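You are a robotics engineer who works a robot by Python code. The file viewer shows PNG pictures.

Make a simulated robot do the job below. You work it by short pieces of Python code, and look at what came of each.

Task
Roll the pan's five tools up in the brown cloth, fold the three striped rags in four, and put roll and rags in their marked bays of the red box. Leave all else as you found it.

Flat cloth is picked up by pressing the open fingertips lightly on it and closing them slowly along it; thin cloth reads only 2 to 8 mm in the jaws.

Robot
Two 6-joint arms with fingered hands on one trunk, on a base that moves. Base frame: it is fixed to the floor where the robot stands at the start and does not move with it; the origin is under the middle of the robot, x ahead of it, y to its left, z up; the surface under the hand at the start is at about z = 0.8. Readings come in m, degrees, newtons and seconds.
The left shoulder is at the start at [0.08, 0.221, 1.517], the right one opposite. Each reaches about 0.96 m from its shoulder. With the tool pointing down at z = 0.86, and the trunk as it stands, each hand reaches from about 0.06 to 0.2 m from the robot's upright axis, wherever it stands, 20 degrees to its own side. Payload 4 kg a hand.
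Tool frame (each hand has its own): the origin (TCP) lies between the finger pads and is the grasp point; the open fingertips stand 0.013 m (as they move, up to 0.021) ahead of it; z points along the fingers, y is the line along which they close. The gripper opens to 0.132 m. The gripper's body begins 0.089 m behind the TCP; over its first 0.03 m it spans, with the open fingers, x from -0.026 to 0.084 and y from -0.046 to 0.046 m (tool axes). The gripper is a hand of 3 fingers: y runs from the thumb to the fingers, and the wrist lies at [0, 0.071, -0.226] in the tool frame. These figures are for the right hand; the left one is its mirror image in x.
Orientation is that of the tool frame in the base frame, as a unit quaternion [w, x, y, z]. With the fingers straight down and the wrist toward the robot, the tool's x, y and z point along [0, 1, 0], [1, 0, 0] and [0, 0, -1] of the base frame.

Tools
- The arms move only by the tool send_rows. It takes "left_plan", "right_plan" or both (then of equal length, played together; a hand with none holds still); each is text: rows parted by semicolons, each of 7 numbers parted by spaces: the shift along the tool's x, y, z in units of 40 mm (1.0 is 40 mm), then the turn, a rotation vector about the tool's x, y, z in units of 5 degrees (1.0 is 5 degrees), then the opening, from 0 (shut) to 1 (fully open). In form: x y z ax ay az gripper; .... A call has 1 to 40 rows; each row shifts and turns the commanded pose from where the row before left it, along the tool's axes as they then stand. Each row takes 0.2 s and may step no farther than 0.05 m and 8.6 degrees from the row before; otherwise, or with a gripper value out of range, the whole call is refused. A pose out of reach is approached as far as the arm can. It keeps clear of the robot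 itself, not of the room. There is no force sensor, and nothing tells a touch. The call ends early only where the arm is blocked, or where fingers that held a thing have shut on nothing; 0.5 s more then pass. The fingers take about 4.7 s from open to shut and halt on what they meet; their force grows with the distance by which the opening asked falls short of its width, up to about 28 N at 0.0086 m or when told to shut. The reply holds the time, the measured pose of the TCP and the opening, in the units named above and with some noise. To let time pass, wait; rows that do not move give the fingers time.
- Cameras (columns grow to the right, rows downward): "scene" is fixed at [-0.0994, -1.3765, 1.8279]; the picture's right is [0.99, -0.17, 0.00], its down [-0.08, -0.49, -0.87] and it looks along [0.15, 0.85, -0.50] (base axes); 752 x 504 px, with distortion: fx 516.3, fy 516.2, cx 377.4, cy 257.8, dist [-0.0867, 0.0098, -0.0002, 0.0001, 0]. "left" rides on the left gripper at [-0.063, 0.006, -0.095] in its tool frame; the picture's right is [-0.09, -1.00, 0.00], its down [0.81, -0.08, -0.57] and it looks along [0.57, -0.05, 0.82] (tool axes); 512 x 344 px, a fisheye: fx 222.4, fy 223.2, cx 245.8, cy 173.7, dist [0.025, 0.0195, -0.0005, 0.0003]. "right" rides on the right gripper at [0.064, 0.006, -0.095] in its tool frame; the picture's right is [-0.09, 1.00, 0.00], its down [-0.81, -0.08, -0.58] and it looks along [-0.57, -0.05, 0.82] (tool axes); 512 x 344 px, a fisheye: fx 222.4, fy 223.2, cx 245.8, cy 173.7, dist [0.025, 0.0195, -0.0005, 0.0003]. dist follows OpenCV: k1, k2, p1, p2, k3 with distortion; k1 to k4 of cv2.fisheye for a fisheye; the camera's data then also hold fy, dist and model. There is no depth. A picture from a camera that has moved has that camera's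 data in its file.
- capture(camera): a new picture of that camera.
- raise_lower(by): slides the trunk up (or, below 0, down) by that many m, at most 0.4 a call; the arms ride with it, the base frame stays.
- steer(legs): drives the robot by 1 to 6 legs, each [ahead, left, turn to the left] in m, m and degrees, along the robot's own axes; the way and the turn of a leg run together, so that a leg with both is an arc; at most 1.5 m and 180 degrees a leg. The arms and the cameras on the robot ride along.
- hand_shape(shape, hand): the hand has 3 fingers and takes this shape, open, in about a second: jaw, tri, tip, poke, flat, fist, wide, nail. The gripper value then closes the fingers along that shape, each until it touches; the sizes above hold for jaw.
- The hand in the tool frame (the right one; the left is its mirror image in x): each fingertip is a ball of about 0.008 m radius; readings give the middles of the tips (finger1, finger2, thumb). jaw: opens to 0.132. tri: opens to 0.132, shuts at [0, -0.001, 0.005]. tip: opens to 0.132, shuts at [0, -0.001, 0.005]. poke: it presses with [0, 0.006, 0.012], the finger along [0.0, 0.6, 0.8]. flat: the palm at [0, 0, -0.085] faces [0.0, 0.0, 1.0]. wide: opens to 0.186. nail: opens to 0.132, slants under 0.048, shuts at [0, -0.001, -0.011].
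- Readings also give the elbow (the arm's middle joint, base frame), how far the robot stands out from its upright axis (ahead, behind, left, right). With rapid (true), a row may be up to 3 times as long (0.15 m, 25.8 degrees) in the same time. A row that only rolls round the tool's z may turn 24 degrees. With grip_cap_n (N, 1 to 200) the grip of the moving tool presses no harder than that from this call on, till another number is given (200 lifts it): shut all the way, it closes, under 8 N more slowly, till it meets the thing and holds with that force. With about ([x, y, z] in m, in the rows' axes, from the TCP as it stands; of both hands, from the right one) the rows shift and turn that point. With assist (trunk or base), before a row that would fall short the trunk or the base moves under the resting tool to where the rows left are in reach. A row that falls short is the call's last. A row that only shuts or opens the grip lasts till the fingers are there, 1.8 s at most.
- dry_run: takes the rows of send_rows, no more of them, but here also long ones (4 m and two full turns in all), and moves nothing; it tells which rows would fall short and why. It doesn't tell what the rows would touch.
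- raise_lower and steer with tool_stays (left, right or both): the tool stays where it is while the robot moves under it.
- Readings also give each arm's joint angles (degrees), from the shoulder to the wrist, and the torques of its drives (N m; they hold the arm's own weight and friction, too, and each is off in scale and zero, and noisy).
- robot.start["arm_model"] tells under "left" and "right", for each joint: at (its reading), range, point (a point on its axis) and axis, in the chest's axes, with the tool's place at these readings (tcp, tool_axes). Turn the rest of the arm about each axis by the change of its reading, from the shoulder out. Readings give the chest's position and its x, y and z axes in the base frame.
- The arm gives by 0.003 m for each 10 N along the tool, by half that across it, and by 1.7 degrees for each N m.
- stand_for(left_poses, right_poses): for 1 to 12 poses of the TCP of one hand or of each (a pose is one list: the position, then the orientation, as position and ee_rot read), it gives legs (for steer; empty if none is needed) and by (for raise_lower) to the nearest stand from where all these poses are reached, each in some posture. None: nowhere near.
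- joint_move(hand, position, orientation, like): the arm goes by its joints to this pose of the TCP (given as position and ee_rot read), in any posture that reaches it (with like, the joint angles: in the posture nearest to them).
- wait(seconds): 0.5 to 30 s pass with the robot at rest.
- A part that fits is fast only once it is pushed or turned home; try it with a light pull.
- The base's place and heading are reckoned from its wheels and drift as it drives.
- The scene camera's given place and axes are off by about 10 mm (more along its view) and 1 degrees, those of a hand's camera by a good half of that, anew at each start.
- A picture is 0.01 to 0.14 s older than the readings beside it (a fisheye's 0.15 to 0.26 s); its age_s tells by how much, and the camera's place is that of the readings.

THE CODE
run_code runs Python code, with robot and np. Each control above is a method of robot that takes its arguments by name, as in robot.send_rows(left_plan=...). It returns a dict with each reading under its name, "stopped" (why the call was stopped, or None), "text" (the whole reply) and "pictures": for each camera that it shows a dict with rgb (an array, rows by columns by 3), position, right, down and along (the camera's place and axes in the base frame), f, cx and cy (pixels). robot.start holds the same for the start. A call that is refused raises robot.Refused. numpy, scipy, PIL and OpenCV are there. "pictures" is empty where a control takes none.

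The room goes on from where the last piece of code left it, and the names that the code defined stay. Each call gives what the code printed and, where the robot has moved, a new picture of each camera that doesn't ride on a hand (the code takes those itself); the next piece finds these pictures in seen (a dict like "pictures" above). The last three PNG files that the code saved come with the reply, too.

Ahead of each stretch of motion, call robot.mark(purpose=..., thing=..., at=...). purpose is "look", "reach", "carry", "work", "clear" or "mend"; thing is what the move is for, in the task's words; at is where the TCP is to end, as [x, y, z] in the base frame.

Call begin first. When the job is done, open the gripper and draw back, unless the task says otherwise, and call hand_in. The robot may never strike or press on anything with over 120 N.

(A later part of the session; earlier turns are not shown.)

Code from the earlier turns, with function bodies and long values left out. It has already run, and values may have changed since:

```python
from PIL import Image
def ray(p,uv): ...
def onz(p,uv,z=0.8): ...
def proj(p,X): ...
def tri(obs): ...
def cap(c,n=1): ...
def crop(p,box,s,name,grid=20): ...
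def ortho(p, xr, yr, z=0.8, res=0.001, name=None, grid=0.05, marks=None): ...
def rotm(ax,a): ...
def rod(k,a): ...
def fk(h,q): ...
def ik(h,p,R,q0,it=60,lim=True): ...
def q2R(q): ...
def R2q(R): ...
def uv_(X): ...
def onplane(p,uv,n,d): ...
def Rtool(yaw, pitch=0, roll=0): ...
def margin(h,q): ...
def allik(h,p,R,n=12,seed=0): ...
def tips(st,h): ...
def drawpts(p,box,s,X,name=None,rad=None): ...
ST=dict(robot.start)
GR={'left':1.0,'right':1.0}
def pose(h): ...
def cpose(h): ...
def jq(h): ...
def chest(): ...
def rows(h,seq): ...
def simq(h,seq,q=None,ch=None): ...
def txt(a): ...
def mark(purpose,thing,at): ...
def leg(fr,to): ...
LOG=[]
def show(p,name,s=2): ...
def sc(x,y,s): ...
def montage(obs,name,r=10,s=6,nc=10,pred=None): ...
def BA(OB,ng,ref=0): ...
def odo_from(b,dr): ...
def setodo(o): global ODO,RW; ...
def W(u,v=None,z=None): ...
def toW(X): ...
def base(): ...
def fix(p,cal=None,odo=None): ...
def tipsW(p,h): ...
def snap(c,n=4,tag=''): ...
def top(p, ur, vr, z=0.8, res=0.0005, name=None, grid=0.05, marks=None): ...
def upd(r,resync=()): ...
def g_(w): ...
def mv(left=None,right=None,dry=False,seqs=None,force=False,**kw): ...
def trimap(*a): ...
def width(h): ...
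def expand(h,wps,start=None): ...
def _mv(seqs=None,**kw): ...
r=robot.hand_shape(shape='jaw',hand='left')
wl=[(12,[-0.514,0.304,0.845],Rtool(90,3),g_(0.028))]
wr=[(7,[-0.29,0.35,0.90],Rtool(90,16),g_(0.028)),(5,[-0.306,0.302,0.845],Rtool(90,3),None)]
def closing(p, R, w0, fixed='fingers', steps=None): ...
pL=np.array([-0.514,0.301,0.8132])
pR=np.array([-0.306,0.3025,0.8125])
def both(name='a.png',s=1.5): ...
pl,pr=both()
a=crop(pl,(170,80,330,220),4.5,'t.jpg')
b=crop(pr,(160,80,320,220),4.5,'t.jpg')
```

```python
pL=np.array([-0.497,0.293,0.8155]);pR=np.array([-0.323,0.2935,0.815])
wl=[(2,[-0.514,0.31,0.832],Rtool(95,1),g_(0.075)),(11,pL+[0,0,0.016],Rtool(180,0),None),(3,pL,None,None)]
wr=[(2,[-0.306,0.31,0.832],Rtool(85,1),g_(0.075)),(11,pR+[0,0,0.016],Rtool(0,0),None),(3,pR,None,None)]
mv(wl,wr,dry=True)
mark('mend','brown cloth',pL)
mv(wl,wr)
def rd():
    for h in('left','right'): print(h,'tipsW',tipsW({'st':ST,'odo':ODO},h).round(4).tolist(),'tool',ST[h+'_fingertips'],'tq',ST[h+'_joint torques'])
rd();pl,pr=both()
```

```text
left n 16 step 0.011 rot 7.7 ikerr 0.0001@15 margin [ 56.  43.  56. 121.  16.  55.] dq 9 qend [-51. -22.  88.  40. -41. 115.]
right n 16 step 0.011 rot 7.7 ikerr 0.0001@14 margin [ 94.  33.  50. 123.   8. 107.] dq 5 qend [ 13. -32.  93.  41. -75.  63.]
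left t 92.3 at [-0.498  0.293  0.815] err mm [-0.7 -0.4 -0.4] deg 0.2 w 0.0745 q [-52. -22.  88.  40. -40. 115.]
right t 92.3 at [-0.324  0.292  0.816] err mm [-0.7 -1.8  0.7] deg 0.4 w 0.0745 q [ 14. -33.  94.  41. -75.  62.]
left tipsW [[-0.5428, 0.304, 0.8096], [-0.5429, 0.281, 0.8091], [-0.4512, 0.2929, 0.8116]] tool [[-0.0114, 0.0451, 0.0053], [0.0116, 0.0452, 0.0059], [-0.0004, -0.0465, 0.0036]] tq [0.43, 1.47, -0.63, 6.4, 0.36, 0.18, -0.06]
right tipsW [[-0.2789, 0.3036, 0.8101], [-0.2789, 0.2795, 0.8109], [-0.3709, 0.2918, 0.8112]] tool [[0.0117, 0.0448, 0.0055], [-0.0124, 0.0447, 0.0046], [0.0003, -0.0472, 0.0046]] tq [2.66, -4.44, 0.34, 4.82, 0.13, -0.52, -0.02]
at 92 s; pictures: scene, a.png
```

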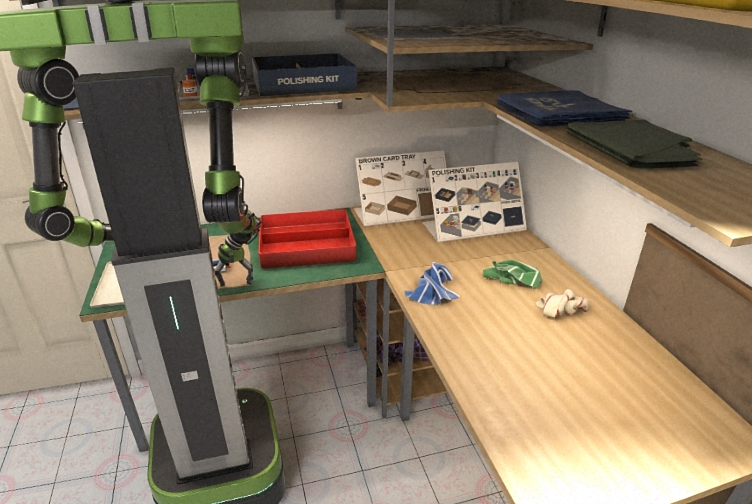

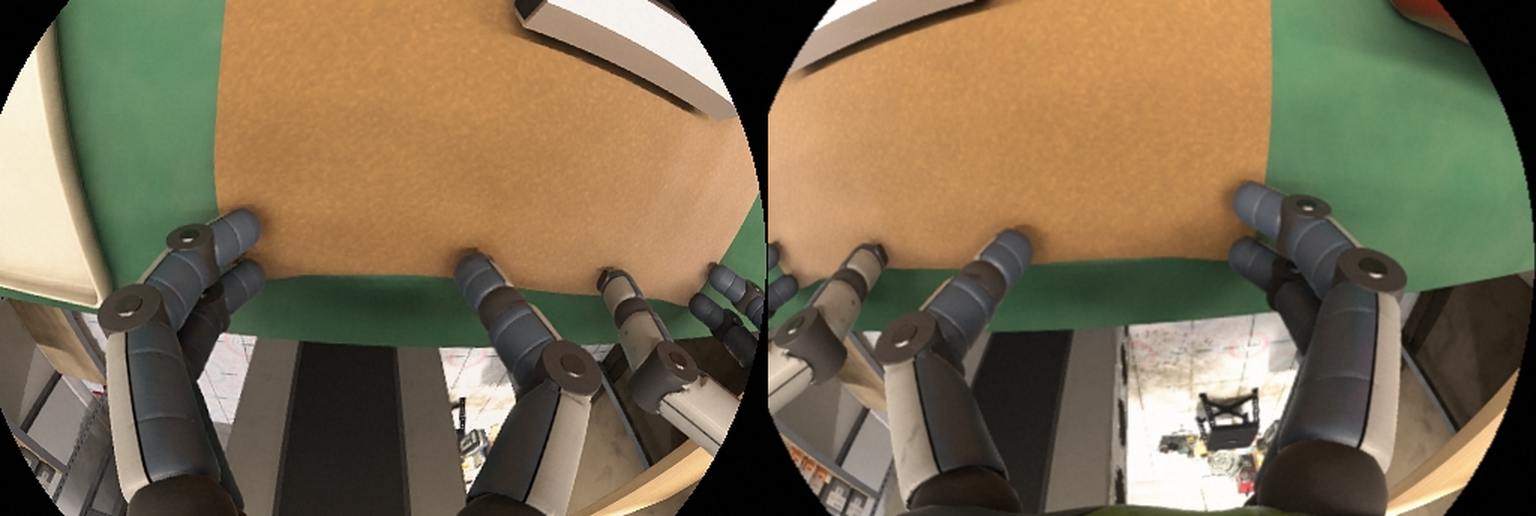

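```python
a=crop(pl,(370,150,470,250),7,'t.jpg');b=crop(pr,(10,135,110,235),7,'t.jpg');Image.fromarray(np.hstack([a,b])).save('b.png')
pL=np.array([-0.497,0.293,0.8135]);pR=np.array([-0.323,0.2935,0.8128])
mark('reach','brown cloth',pL)
mv([(1,pL,Rtool(180,1.2),None)],[(1,pR,Rtool(0,0.6),None)])
rd();pl,pr=both()
```

```text
left t 93.2 at [-0.497  0.293  0.814] err mm [ 0.4 -0.3  0.6] deg 0.5 w 0.0733 q [-53. -21.  87.  38. -40. 117.]
right t 93.2 at [-0.324  0.292  0.815] err mm [-1.  -1.7  1.8] deg 0.2 w 0.0745 q [ 12. -32.  94.  40. -74.  63.]
left tipsW [[-0.5417, 0.3042, 0.8094], [-0.5419, 0.2812, 0.8088], [-0.4509, 0.2929, 0.8092]] tool [[-0.0114, 0.0451, 0.0053], [0.0116, 0.0452, 0.0059], [-0.0003, -0.0458, 0.0043]] tq [0.41, 0.85, -0.48, 5.95, 0.06, 0.37, -0.21]
right tipsW [[-0.2792, 0.3037, 0.8096], [-0.2792, 0.2796, 0.8104], [-0.3711, 0.2919, 0.8095]] tool [[0.0117, 0.0448, 0.0055], [-0.0124, 0.0447, 0.0046], [0.0003, -0.0472, 0.0046]] tq [2.71, -4.75, 0.16, 4.83, -0.06, -0.58, -0.03]
at 93 s; pictures: scene, b.png, a.png
```

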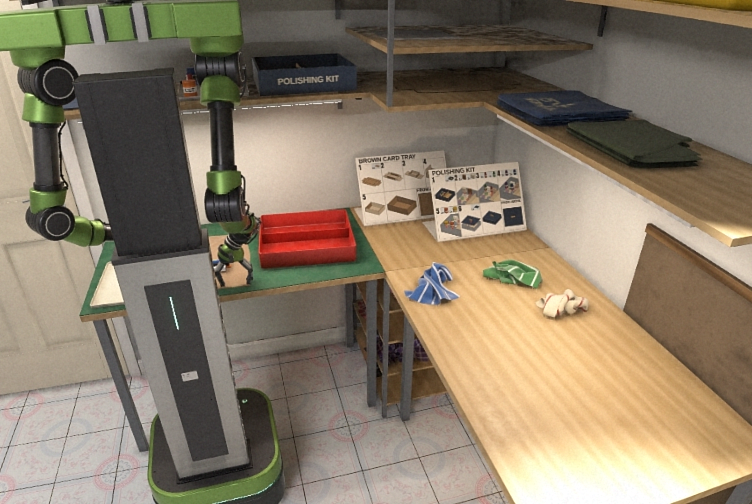

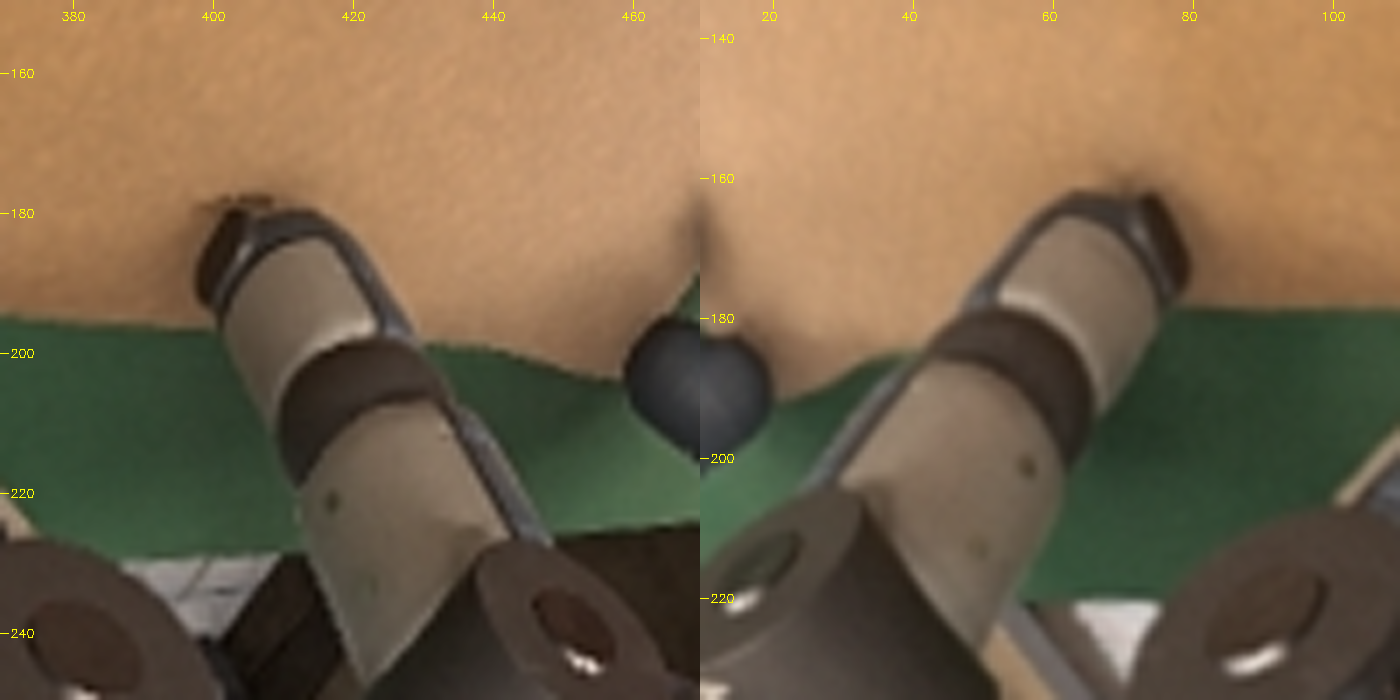

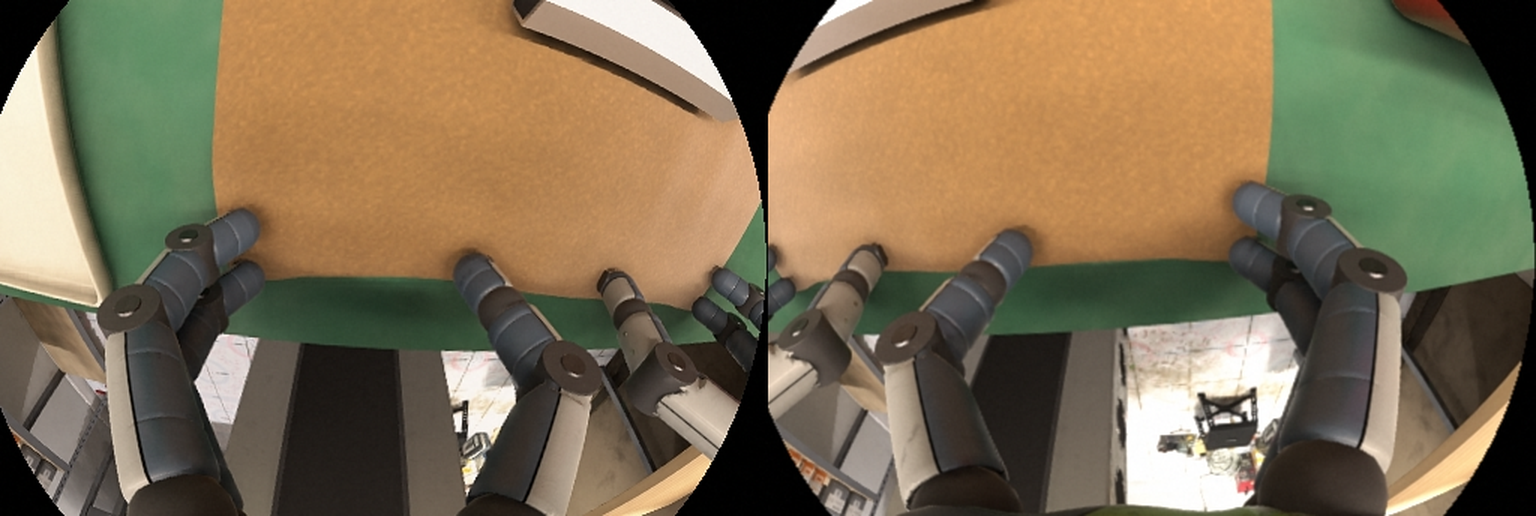

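```python
mark('work','brown cloth',pL)
st_=[(1,None,None,g_(w)) for w in np.arange(0.071,0.04,-0.004)]
mv(st_,st_)
rd();pl,pr=both()
```

```text
STOPPED stopped in row 6 (right hand): the held thing left the tool; the commanded pose is now the measured one
left t 97.6 at [-0.497  0.293  0.814] err mm [0. 0. 0.] deg 0.0 w 0.0355 q [-53. -21.  88.  38. -40. 117.]
right t 97.6 at [-0.323  0.292  0.815] err mm [0. 0. 0.] deg 0.0 w 0.0499 q [ 13. -32.  94.  40. -74.  63.]
Traceback (most recent call last):
  File "code39", line 4, in <module>
    mv(st_,st_)
    ~~^^^^^^^^^
  File "code17", line 17, in mv
    return _mv(seqs=S,**kw)
  File "code30", line 7, in _mv
    raise RuntimeError('stopped')
RuntimeError: stopped
at 98 s; pictures: scene
```

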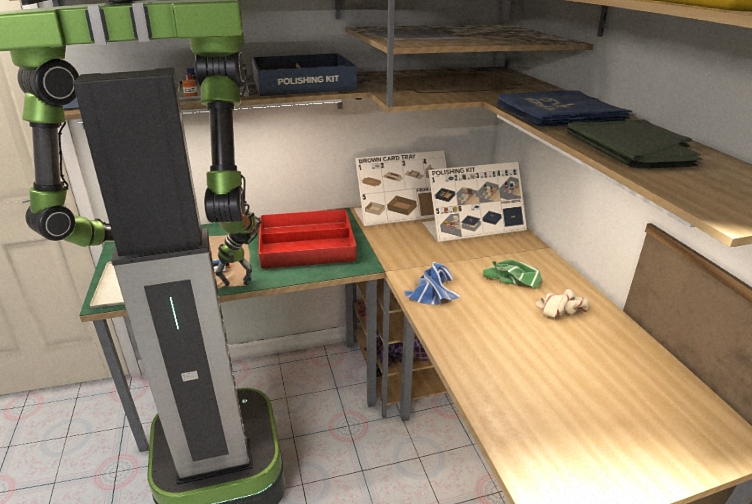

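```python
rd();pl,pr=both()
```

```text
left tipsW [[-0.5234, 0.3042, 0.8109], [-0.5233, 0.2803, 0.81], [-0.4744, 0.2927, 0.8101]] tool [[-0.0115, 0.0262, 0.0037], [0.0124, 0.0261, 0.0045], [-0.0001, -0.0228, 0.0036]] tq [0.24, 0.6, -0.46, 6.54, 0.11, 0.2, 0.03]
right tipsW [[-0.2899, 0.3043, 0.8104], [-0.2882, 0.2806, 0.8103], [-0.3541, 0.2923, 0.8107]] tool [[0.0118, 0.0327, 0.0046], [-0.012, 0.0343, 0.0047], [0.0, -0.0315, 0.0037]] tq [2.85, -5.29, 0.93, 4.2, 0.41, -0.74, -0.07]
at 98 s; pictures: a.png
```

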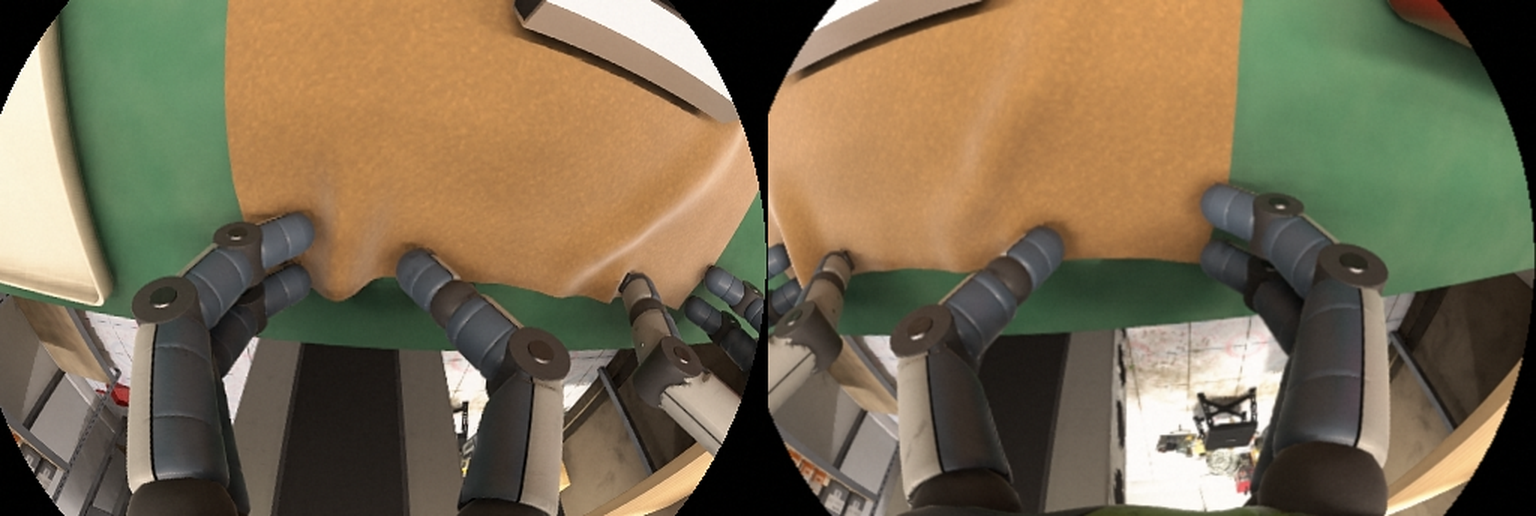

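```python
top(pr,(-0.5,-0.24),(0.24,0.42),0.806,0.0003,'b.png',0.01)
```

```text
at 98 s; pictures: b.png
```

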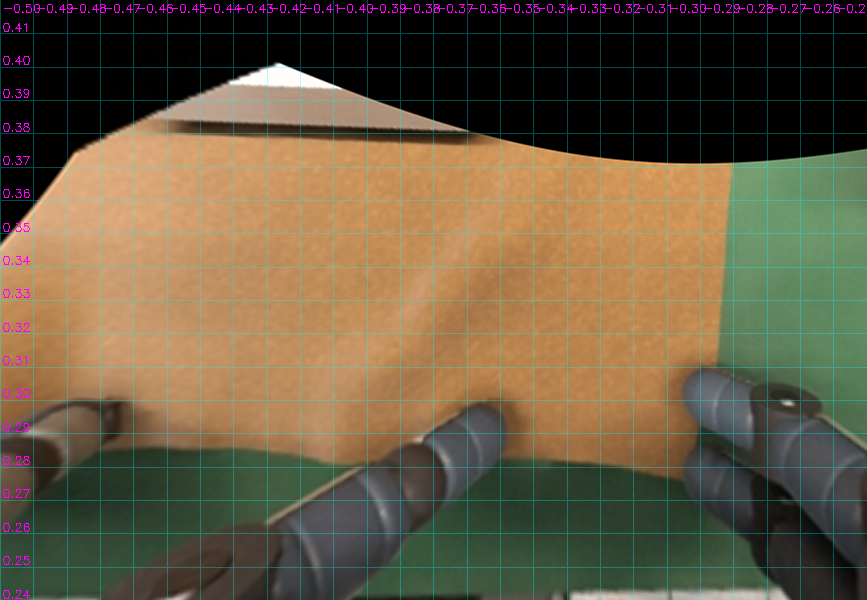

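```python
mark('mend','brown cloth',[-0.358,0.295,0.813])
wl=[(1,[-0.497,0.293,0.8132],Rtool(180,1.2),g_(0.03)),(1,None,None,0.0)]
wr=[(2,[-0.325,0.293,0.83],Rtool(0,0.6),g_(0.105)),(7,[-0.357,0.296,0.83],None,None),(3,[-0.357,0.296,0.8122],Rtool(0,1.0),None)]
mv(wl,wr,grip_cap_n=7)
rd();pl,pr=both()
```

```text
left t 101.1 at [-0.497  0.293  0.813] err mm [-0.1  0.  -0.2] deg 0.3 w 0.0086 q [-53. -21.  87.  38. -40. 117.]
right t 101.1 at [-0.358  0.296  0.814] err mm [-1.2  0.   1.6] deg 0.4 w 0.1034 q [ -6. -32.  93.  45. -64.  76.]
left tipsW [[-0.5065, 0.3055, 0.8089], [-0.5074, 0.281, 0.8091], [-0.4899, 0.2927, 0.8106]] tool [[-0.0124, 0.0093, 0.0043], [0.0121, 0.0102, 0.004], [0.0003, -0.0072, 0.0023]] tq [-0.02, 1.13, -0.32, 6.99, 0.28, 0.16, 0.06]
right tipsW [[-0.2985, 0.3074, 0.8104], [-0.2982, 0.2845, 0.8091], [-0.419, 0.2955, 0.8097]] tool [[0.0112, 0.0597, 0.0041], [-0.0117, 0.0599, 0.0054], [-0.0003, -0.0609, 0.0034]] tq [2.94, -4.26, 0.0, 4.0, -0.27, -0.32, -0.09]
at 101 s; pictures: scene, a.png
```

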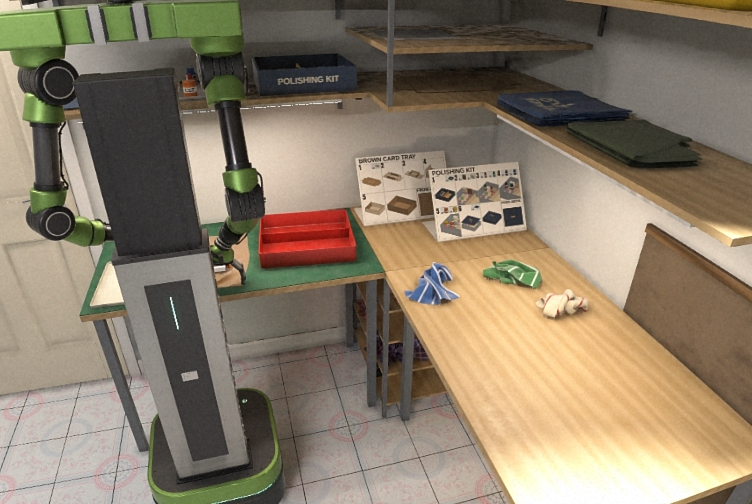

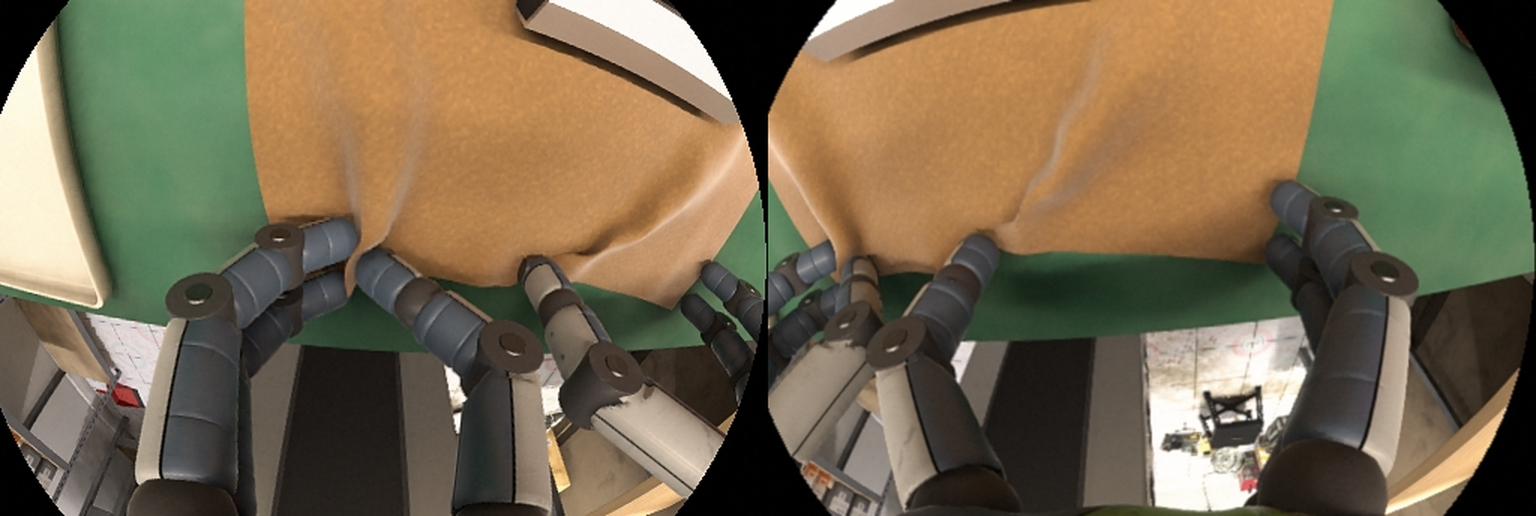

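```python
top(pr,(-0.5,-0.24),(0.24,0.42),0.802,0.0003,'b.png',0.01,marks=tipsW(pr,'right'))
top(pl,(-0.56,-0.26),(0.24,0.42),0.802,0.0003,'a.png',0.01,marks=tipsW(pr,'right'))
```

```text
at 101 s; pictures: b.png, a.png
```

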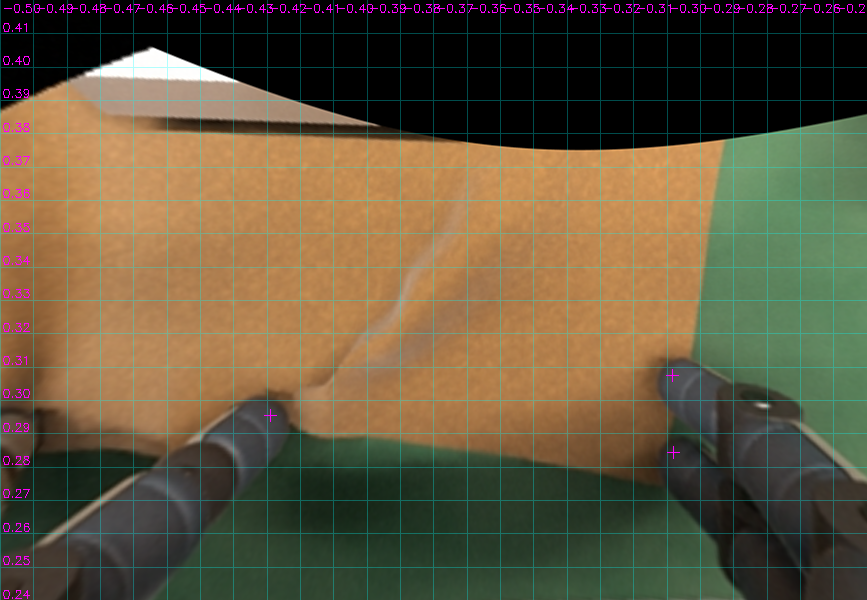

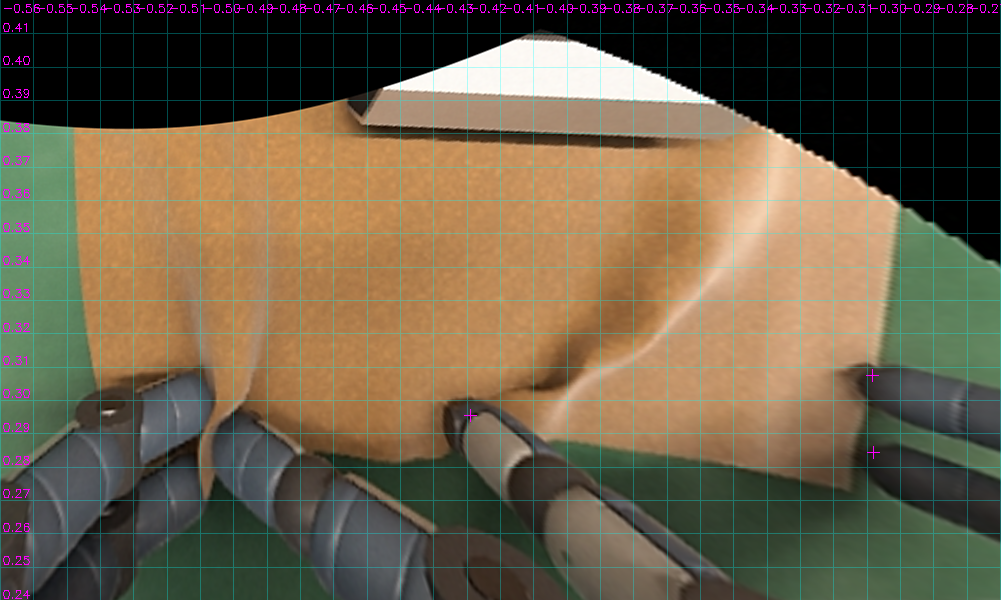

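```python
mark('work','brown cloth',[-0.345,0.30,0.813])
mv(None,[(4,[-0.357,0.298,0.8122],None,0.0),(10,[-0.343,0.301,0.8125],None,0.0),(1,None,None,0.0)],grip_cap_n=7)
rd();pl,pr=both()
```

```text
right t 108.0 at [-0.345  0.301  0.814] err mm [-2.4 -0.   1.2] deg 0.4 w 0.0343 q [  1. -32.  93.  43. -68.  71.]
left tipsW [[-0.5057, 0.3059, 0.8093], [-0.5049, 0.281, 0.8106], [-0.489, 0.2933, 0.811]] tool [[-0.0129, 0.0086, 0.0042], [0.012, 0.0078, 0.0028], [-0.0004, -0.0081, 0.0022]] tq [0.38, -0.49, -0.52, 5.77, -0.09, -0.04, -0.04]
right tipsW [[-0.3311, 0.3132, 0.8107], [-0.3351, 0.2891, 0.81], [-0.3788, 0.3007, 0.8098]] tool [[0.0122, 0.0143, 0.0032], [-0.0119, 0.0102, 0.0039], [-0.0001, -0.0335, 0.0035]] tq [2.86, -3.7, 0.61, 4.03, -1.56, 0.18, -0.08]
at 108 s; pictures: scene, a.png
```

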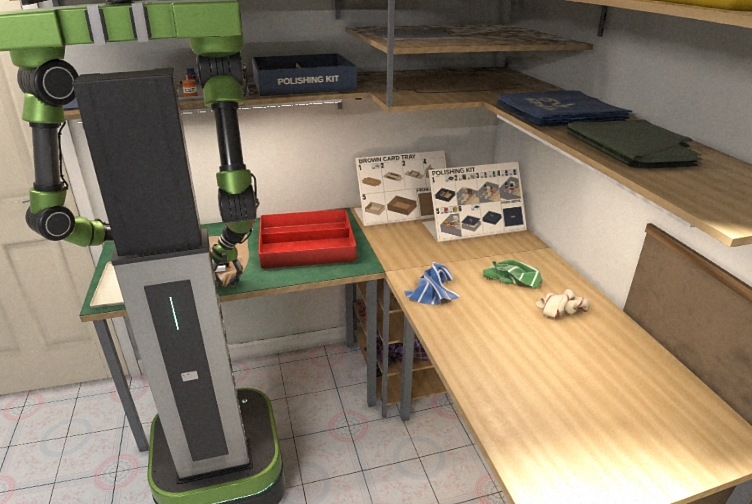

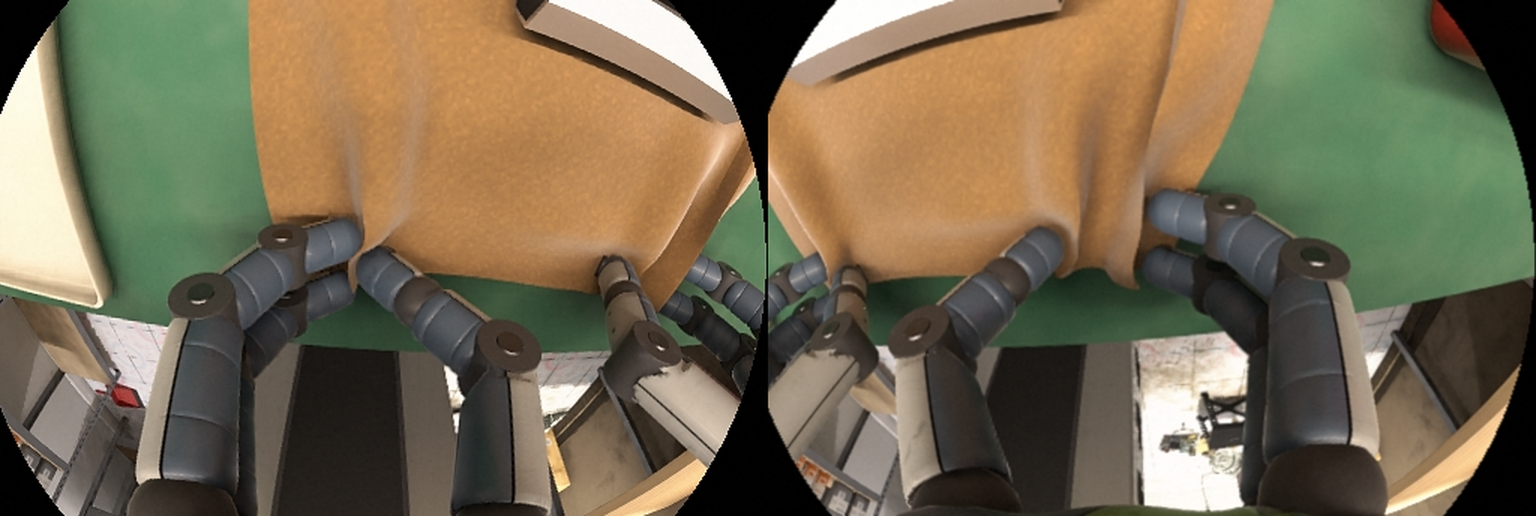

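```python
mv([(4,[-0.495,0.293,0.8142],None,0.0)],[(3,[-0.356,0.301,0.8142],None,0.0),(1,None,None,0.0)],grip_cap_n=16)
rd();pl,pr=both()
```

```text
left t 109.5 at [-0.494  0.294  0.814] err mm [0.8 0.7 0.2] deg 0.1 w 0.0043 q [-53. -21.  87.  37. -41. 118.]
right t 109.5 at [-0.358  0.301  0.813] err mm [-2.1 -0.1 -1. ] deg 0.2 w 0.0117 q [ -6. -31.  93.  44. -64.  76.]
left tipsW [[-0.4993, 0.3057, 0.8119], [-0.5007, 0.2813, 0.8121], [-0.4869, 0.2936, 0.8125]] tool [[-0.012, 0.005, 0.0026], [0.0124, 0.0064, 0.0025], [0.0001, -0.0074, 0.0018]] tq [0.84, -2.23, -0.77, 5.18, -0.46, -0.43, 0.01]
right tipsW [[-0.359, 0.3128, 0.8119], [-0.3616, 0.2894, 0.813], [-0.3756, 0.301, 0.811]] tool [[0.0119, -0.0009, 0.0013], [-0.0115, -0.0035, 0.0002], [0.0001, -0.0175, 0.0019]] tq [3.49, -4.93, 0.55, 4.92, -1.03, -0.05, -0.06]
at 110 s; pictures: scene, a.png
```

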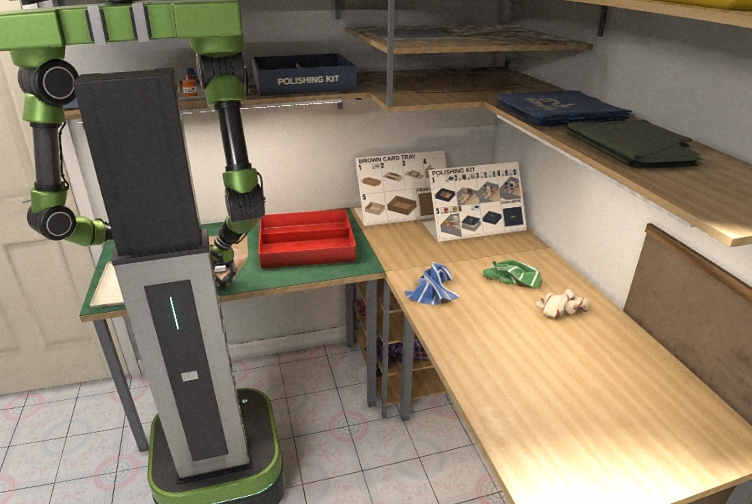

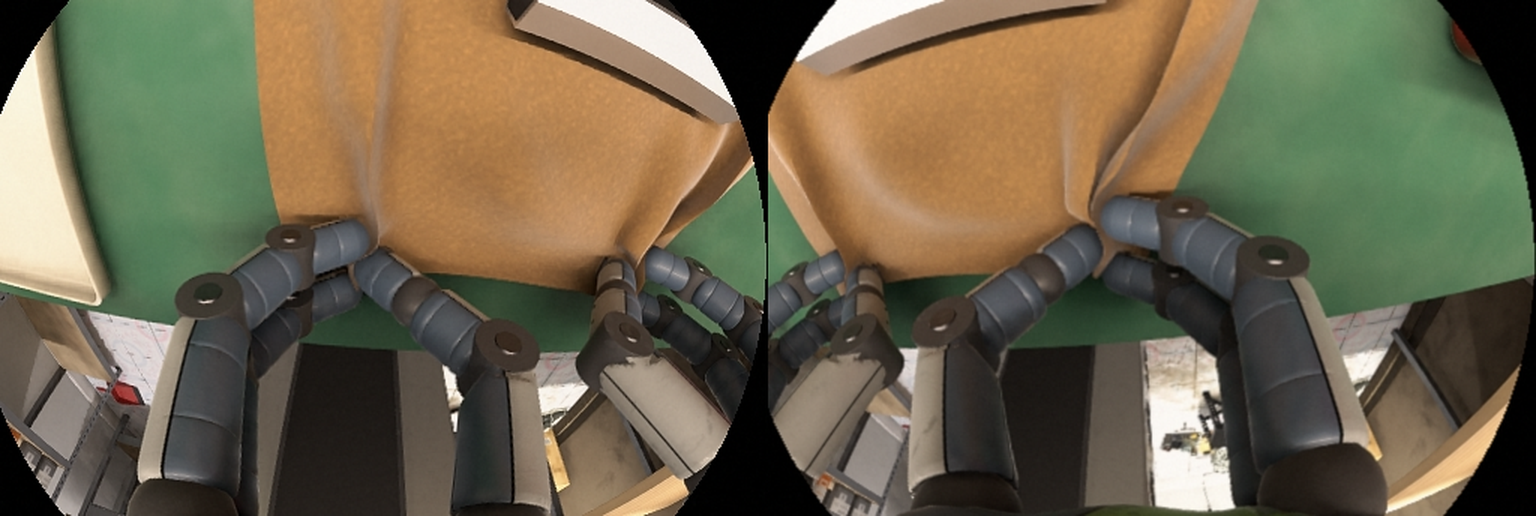

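```python
def lean(R,axis,deg): return rod(np.array(axis,float),np.radians(deg))@R
UX=[1,0,0]
RL=Rtool(180,1);RR=Rtool(0,1)
def flap(u0,u1,dv,R): 
    return [(3,[u0+0.25*(u1-u0),0.312+dv,0.842],lean(R,UX,-3),None),(4,[u0+0.7*(u1-u0),0.372+dv,0.878],lean(R,UX,-18),None),(3,[u1,0.42+dv,0.872],lean(R,UX,-32),None),(3,[u1,0.448+dv,0.849],lean(R,UX,-42),None)]
wl=flap(-0.495,-0.478,-0.002,RL);wr=flap(-0.358,-0.346,0.002,RR)
print(wl[-1][2][:,2])
mv(wl,wr,dry=True)
mark('work','brown cloth',[-0.478,0.446,0.849])
mv(wl,wr)
pl,pr=both()
```

```text
[-0.017 -0.669 -0.743]
DRY: ['left hand would fall short: row 13 (row 13: the arm is stretched; short by 0.004 m and 1.0 degrees; the last pose is in reach with the trunk moved by -0.1 m; with assist the robot looks for a place from which the rows are in reach)']
left n 13 step 0.020 rot 4.7 ikerr 0.0061@12 margin [ 56.  45.   4. 111.  31.  55.] dq 30 qend [-24.  37.   6.  53. -75.  97.]
right n 13 step 0.020 rot 4.7 ikerr 0.0001@11 margin [102.  35.  38. 121.  14.  72.] dq 12 qend [  1.  18.  40.  40. -97.  97.]
DRY: ['left hand would fall short: row 13 (row 13: the arm is stretched; short by 0.004 m and 1.0 degrees; the last pose is in reach with the trunk moved by -0.1 m; with assist the robot looks for a place from which the rows are in reach)']
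Traceback (most recent call last):
  File "code46", line 11, in <module>
    mv(wl,wr)
    ~~^^^^^^^
  File "code17", line 11, in mv
    if not dry and not force: raise RuntimeError('dry run')
                              ^^^^^^^^^^^^^^^^^^^^^^^^^^^^^
RuntimeError: dry run
at 110 s; pictures: scene
```

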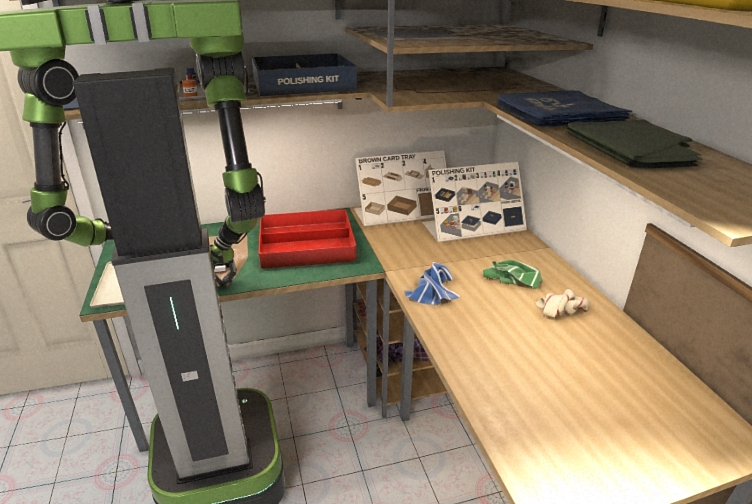

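```python
def flap(u0,u1,dv,R): 
    return [(3,[u0+0.25*(u1-u0),0.312+dv,0.842],lean(R,UX,-3),None),(4,[u0+0.7*(u1-u0),0.372+dv,0.878],lean(R,UX,-16),None),(3,[u1,0.42+dv,0.872],lean(R,UX,-27),None),(3,[u1,0.448+dv,0.85],lean(R,UX,-34),None)]
wl=flap(-0.495,-0.478,-0.002,RL);wr=flap(-0.358,-0.346,0.002,RR)
mark('work','brown cloth',[-0.478,0.446,0.85])
mv(wl,wr)
pl,pr=both()
```

```text
left t 113.2 at [-0.478  0.446  0.849] err mm [ 0.3  0.2 -0.9] deg 0.2 w 0.0035 q [-25.  18.  43.  50. -80. 108.]
right t 113.2 at [-0.346  0.45   0.848] err mm [-0.4  0.1 -1.6] deg 0.5 w 0.0062 q [  1.   9.  57.  39. -97.  97.]
at 114 s; pictures: scene, a.png
```

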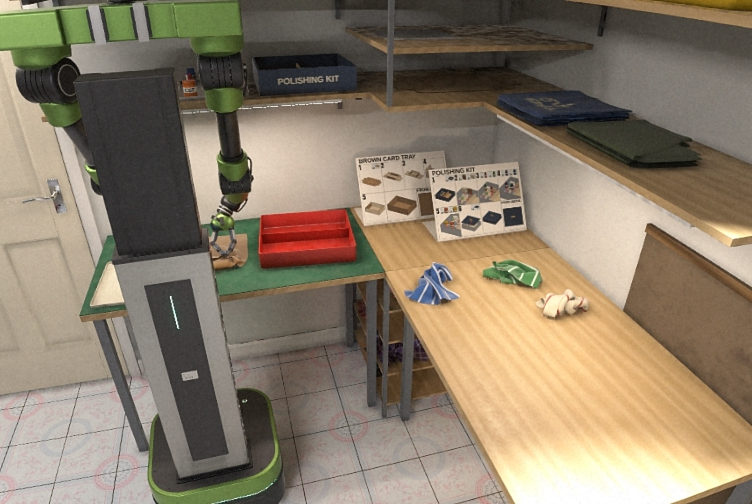

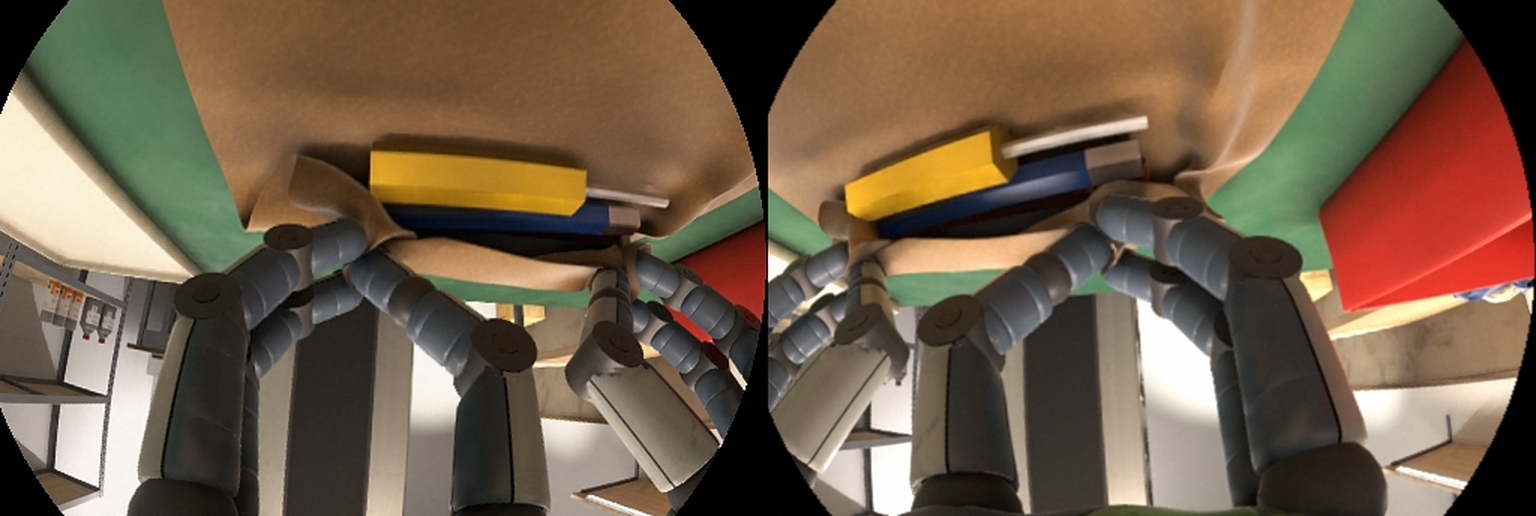

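```python
ps=snap('scene',8);crop(ps,(195,215,275,295),10,'a.png',10)
crop(pl,(130,60,512,230),3.5,'b.png');crop(pr,(0,60,382,230),3.5,'c.png')
print(tri([(pl,sc(555,264,1.5)),(pr,sc(1000-768,238,1.5))]))
print('yellow R end',tri([(pl,sc(586,171,1.5)),(pr,sc(1000-768,125,1.5))]),'shaft',tri([(pl,sc(668,203,1.5)),(pr,sc(1147-768,122,1.5))]))
```

```text
(array([-0.396,  0.451,  0.84 ]), [array([ 0.2, -1. ]), array([0. , 1.1])])
yellow R end (array([-0.389,  0.476,  0.808]), [array([ 1. , -3.2]), array([0.3, 3.6])]) shaft (array([-0.335,  0.473,  0.812]), [array([ 0.4, -1.1]), array([0. , 1.5])])
at 114 s; pictures: a.png, b.png, c.png
```

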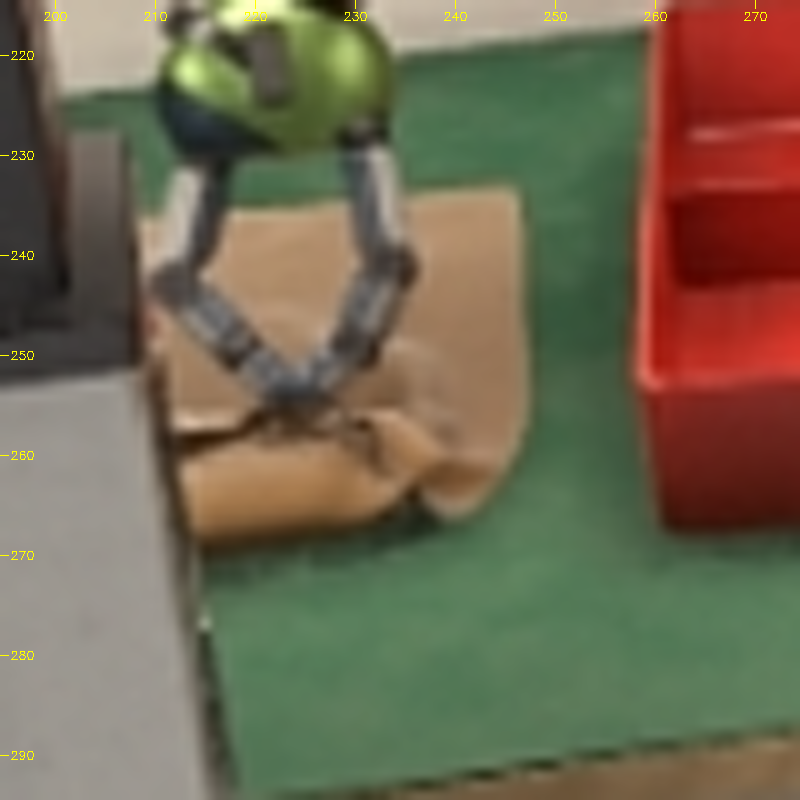

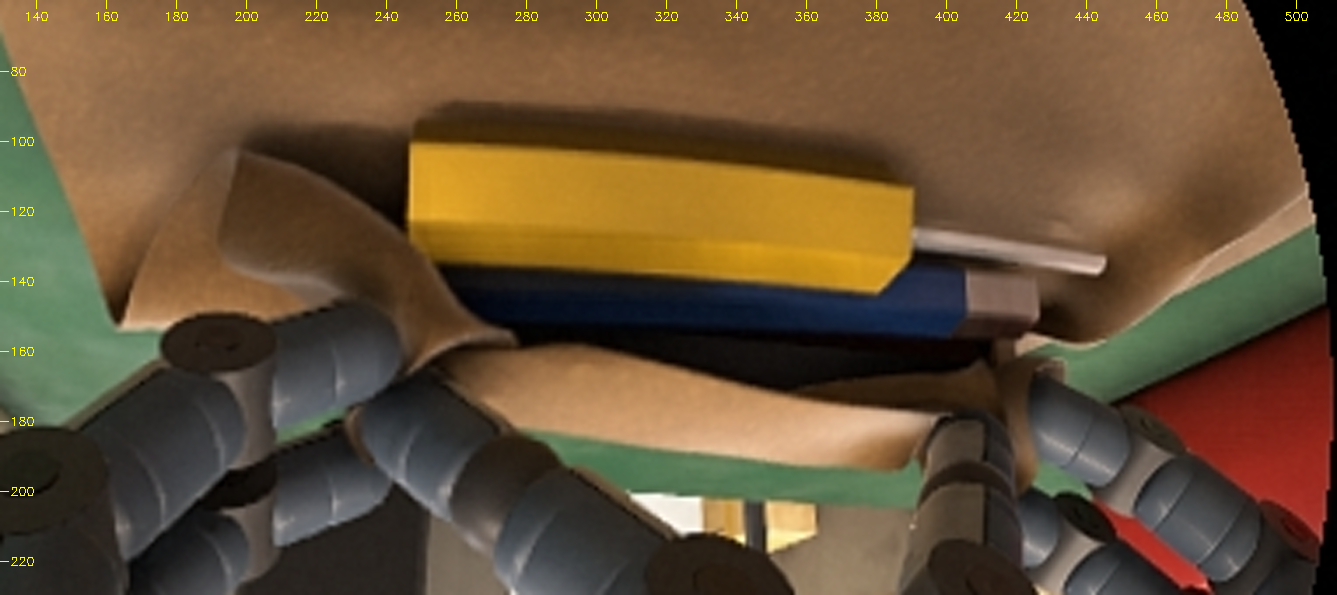

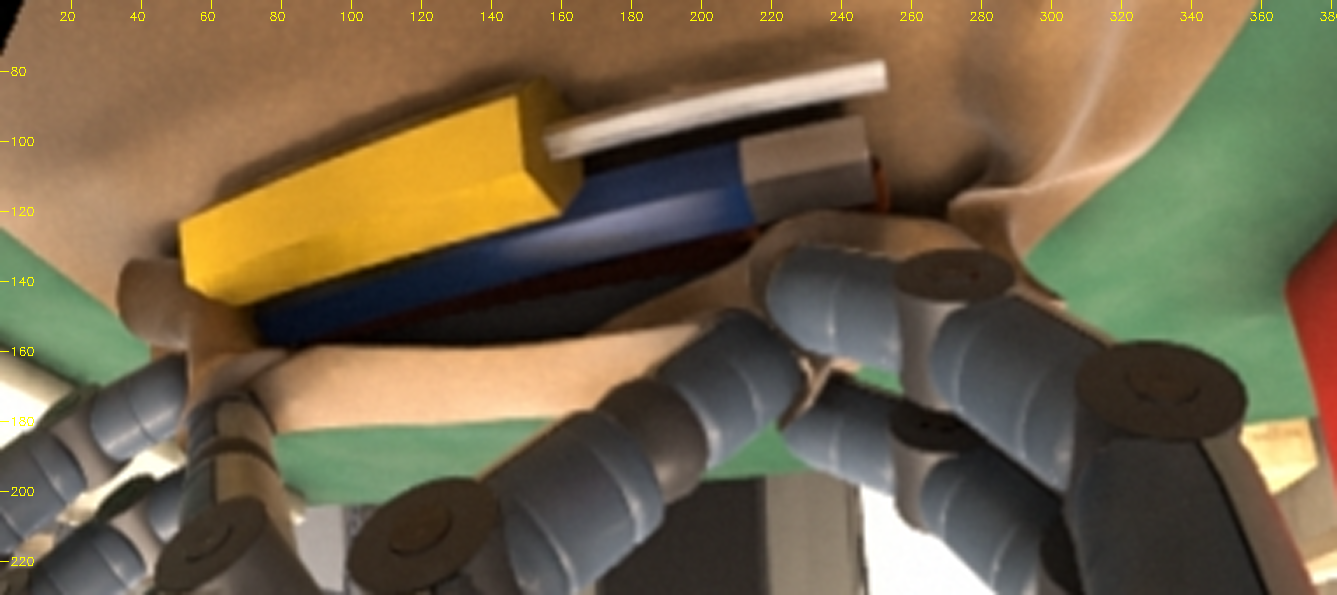

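```python
mark('work','brown cloth',[-0.478,0.472,0.842])
wl=[(4,[-0.480,0.470,0.8425],None,None),(3,[-0.488,0.472,0.8425],None,g_(0.04))]
wr=[(4,[-0.346,0.474,0.8425],None,None),(3,[-0.335,0.476,0.8425],None,g_(0.04))]
wl[0]=(4,wl[0][1],lean(RL,UX,-28),None);wr[0]=(4,wr[0][1],lean(RR,UX,-28),None)
mv(wl,wr)
mark('clear','brown cloth',[-0.49,0.5,0.90])
mv([(6,[-0.495,0.50,0.895],lean(RL,UX,-8),g_(0.075))],[(6,[-0.32,0.50,0.895],lean(RR,UX,-8),g_(0.075))])
pl,pr=both();ps=snap('scene',8);crop(ps,(195,215,275,295),10,'b.png',10)
```

```text
left t 116.2 at [-0.488  0.472  0.842] err mm [-0.3  0.4 -0.9] deg 0.1 w 0.0402 q [-23.  18.  45.  47. -78. 105.]
right t 116.2 at [-0.336  0.476  0.842] err mm [-1.2 -0.1 -0.9] deg 0.2 w 0.041 q [  3.  10.  57.  39. -94.  92.]
left t 118.1 at [-0.495  0.501  0.895] err mm [-0.4  0.8 -0.4] deg 0.1 w 0.0737 q [-25.   3.  79.  40. -75. 108.]
right t 118.1 at [-0.321  0.5    0.894] err mm [-1.2  0.5 -0.7] deg 0.2 w 0.0737 q [  5.  -4.  86.  38. -93.  88.]
at 118 s; pictures: scene, a.png, b.png
```

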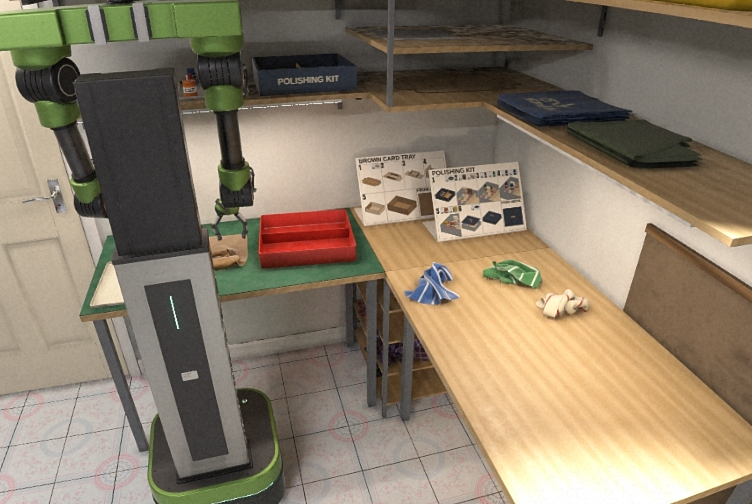

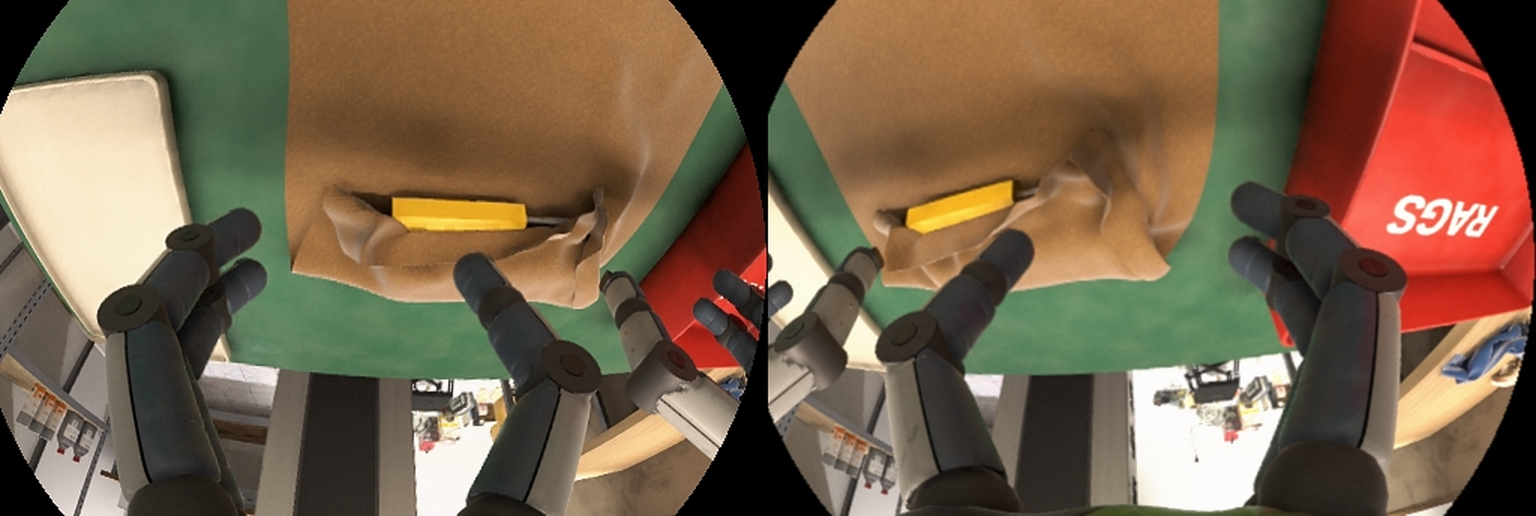

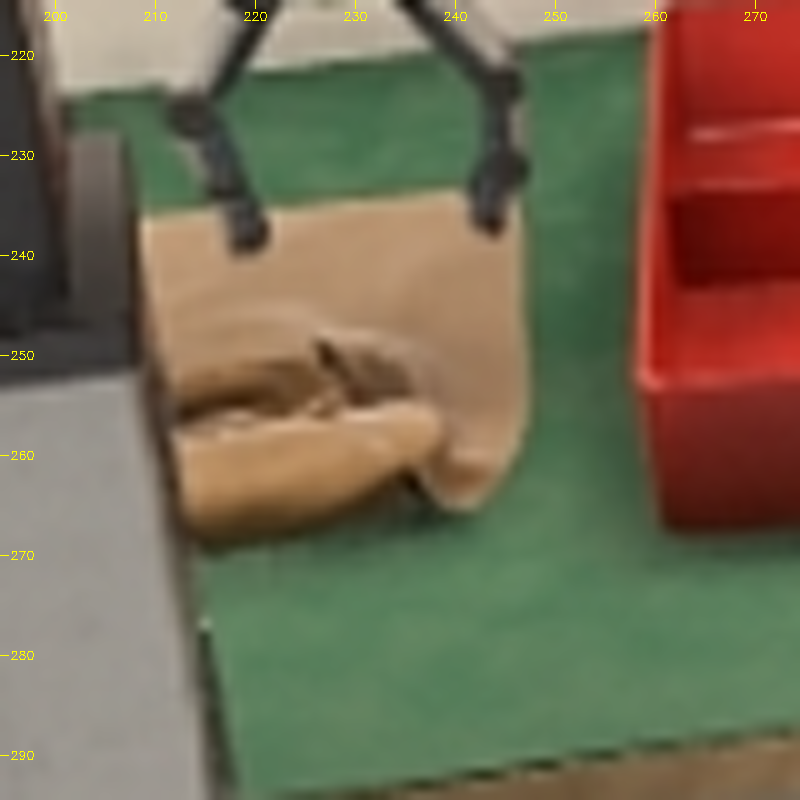

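```python
top(pl,(-0.6,-0.26),(0.36,0.6),0.82,0.0003,'a.png',0.02);top(pr,(-0.56,-0.22),(0.36,0.6),0.82,0.0003,'b.png',0.02)
print('yellow R',tri([(pl,sc(526,207,1.5)),(pr,sc(1012-768,182,1.5))]),'yellow L',tri([(pl,sc(392,199,1.5)),(pr,sc(906-768,210,1.5))]))
crop(pl,(180,100,420,220),5,'c.png')
```

```text
yellow R (array([-0.392,  0.489,  0.814]), [array([ 0.2, -1. ]), array([0.1, 1.1])]) yellow L (array([-0.476,  0.483,  0.815]), [array([ 0.2, -1. ]), array([0.1, 0.9])])
at 118 s; pictures: a.png, b.png, c.png
```

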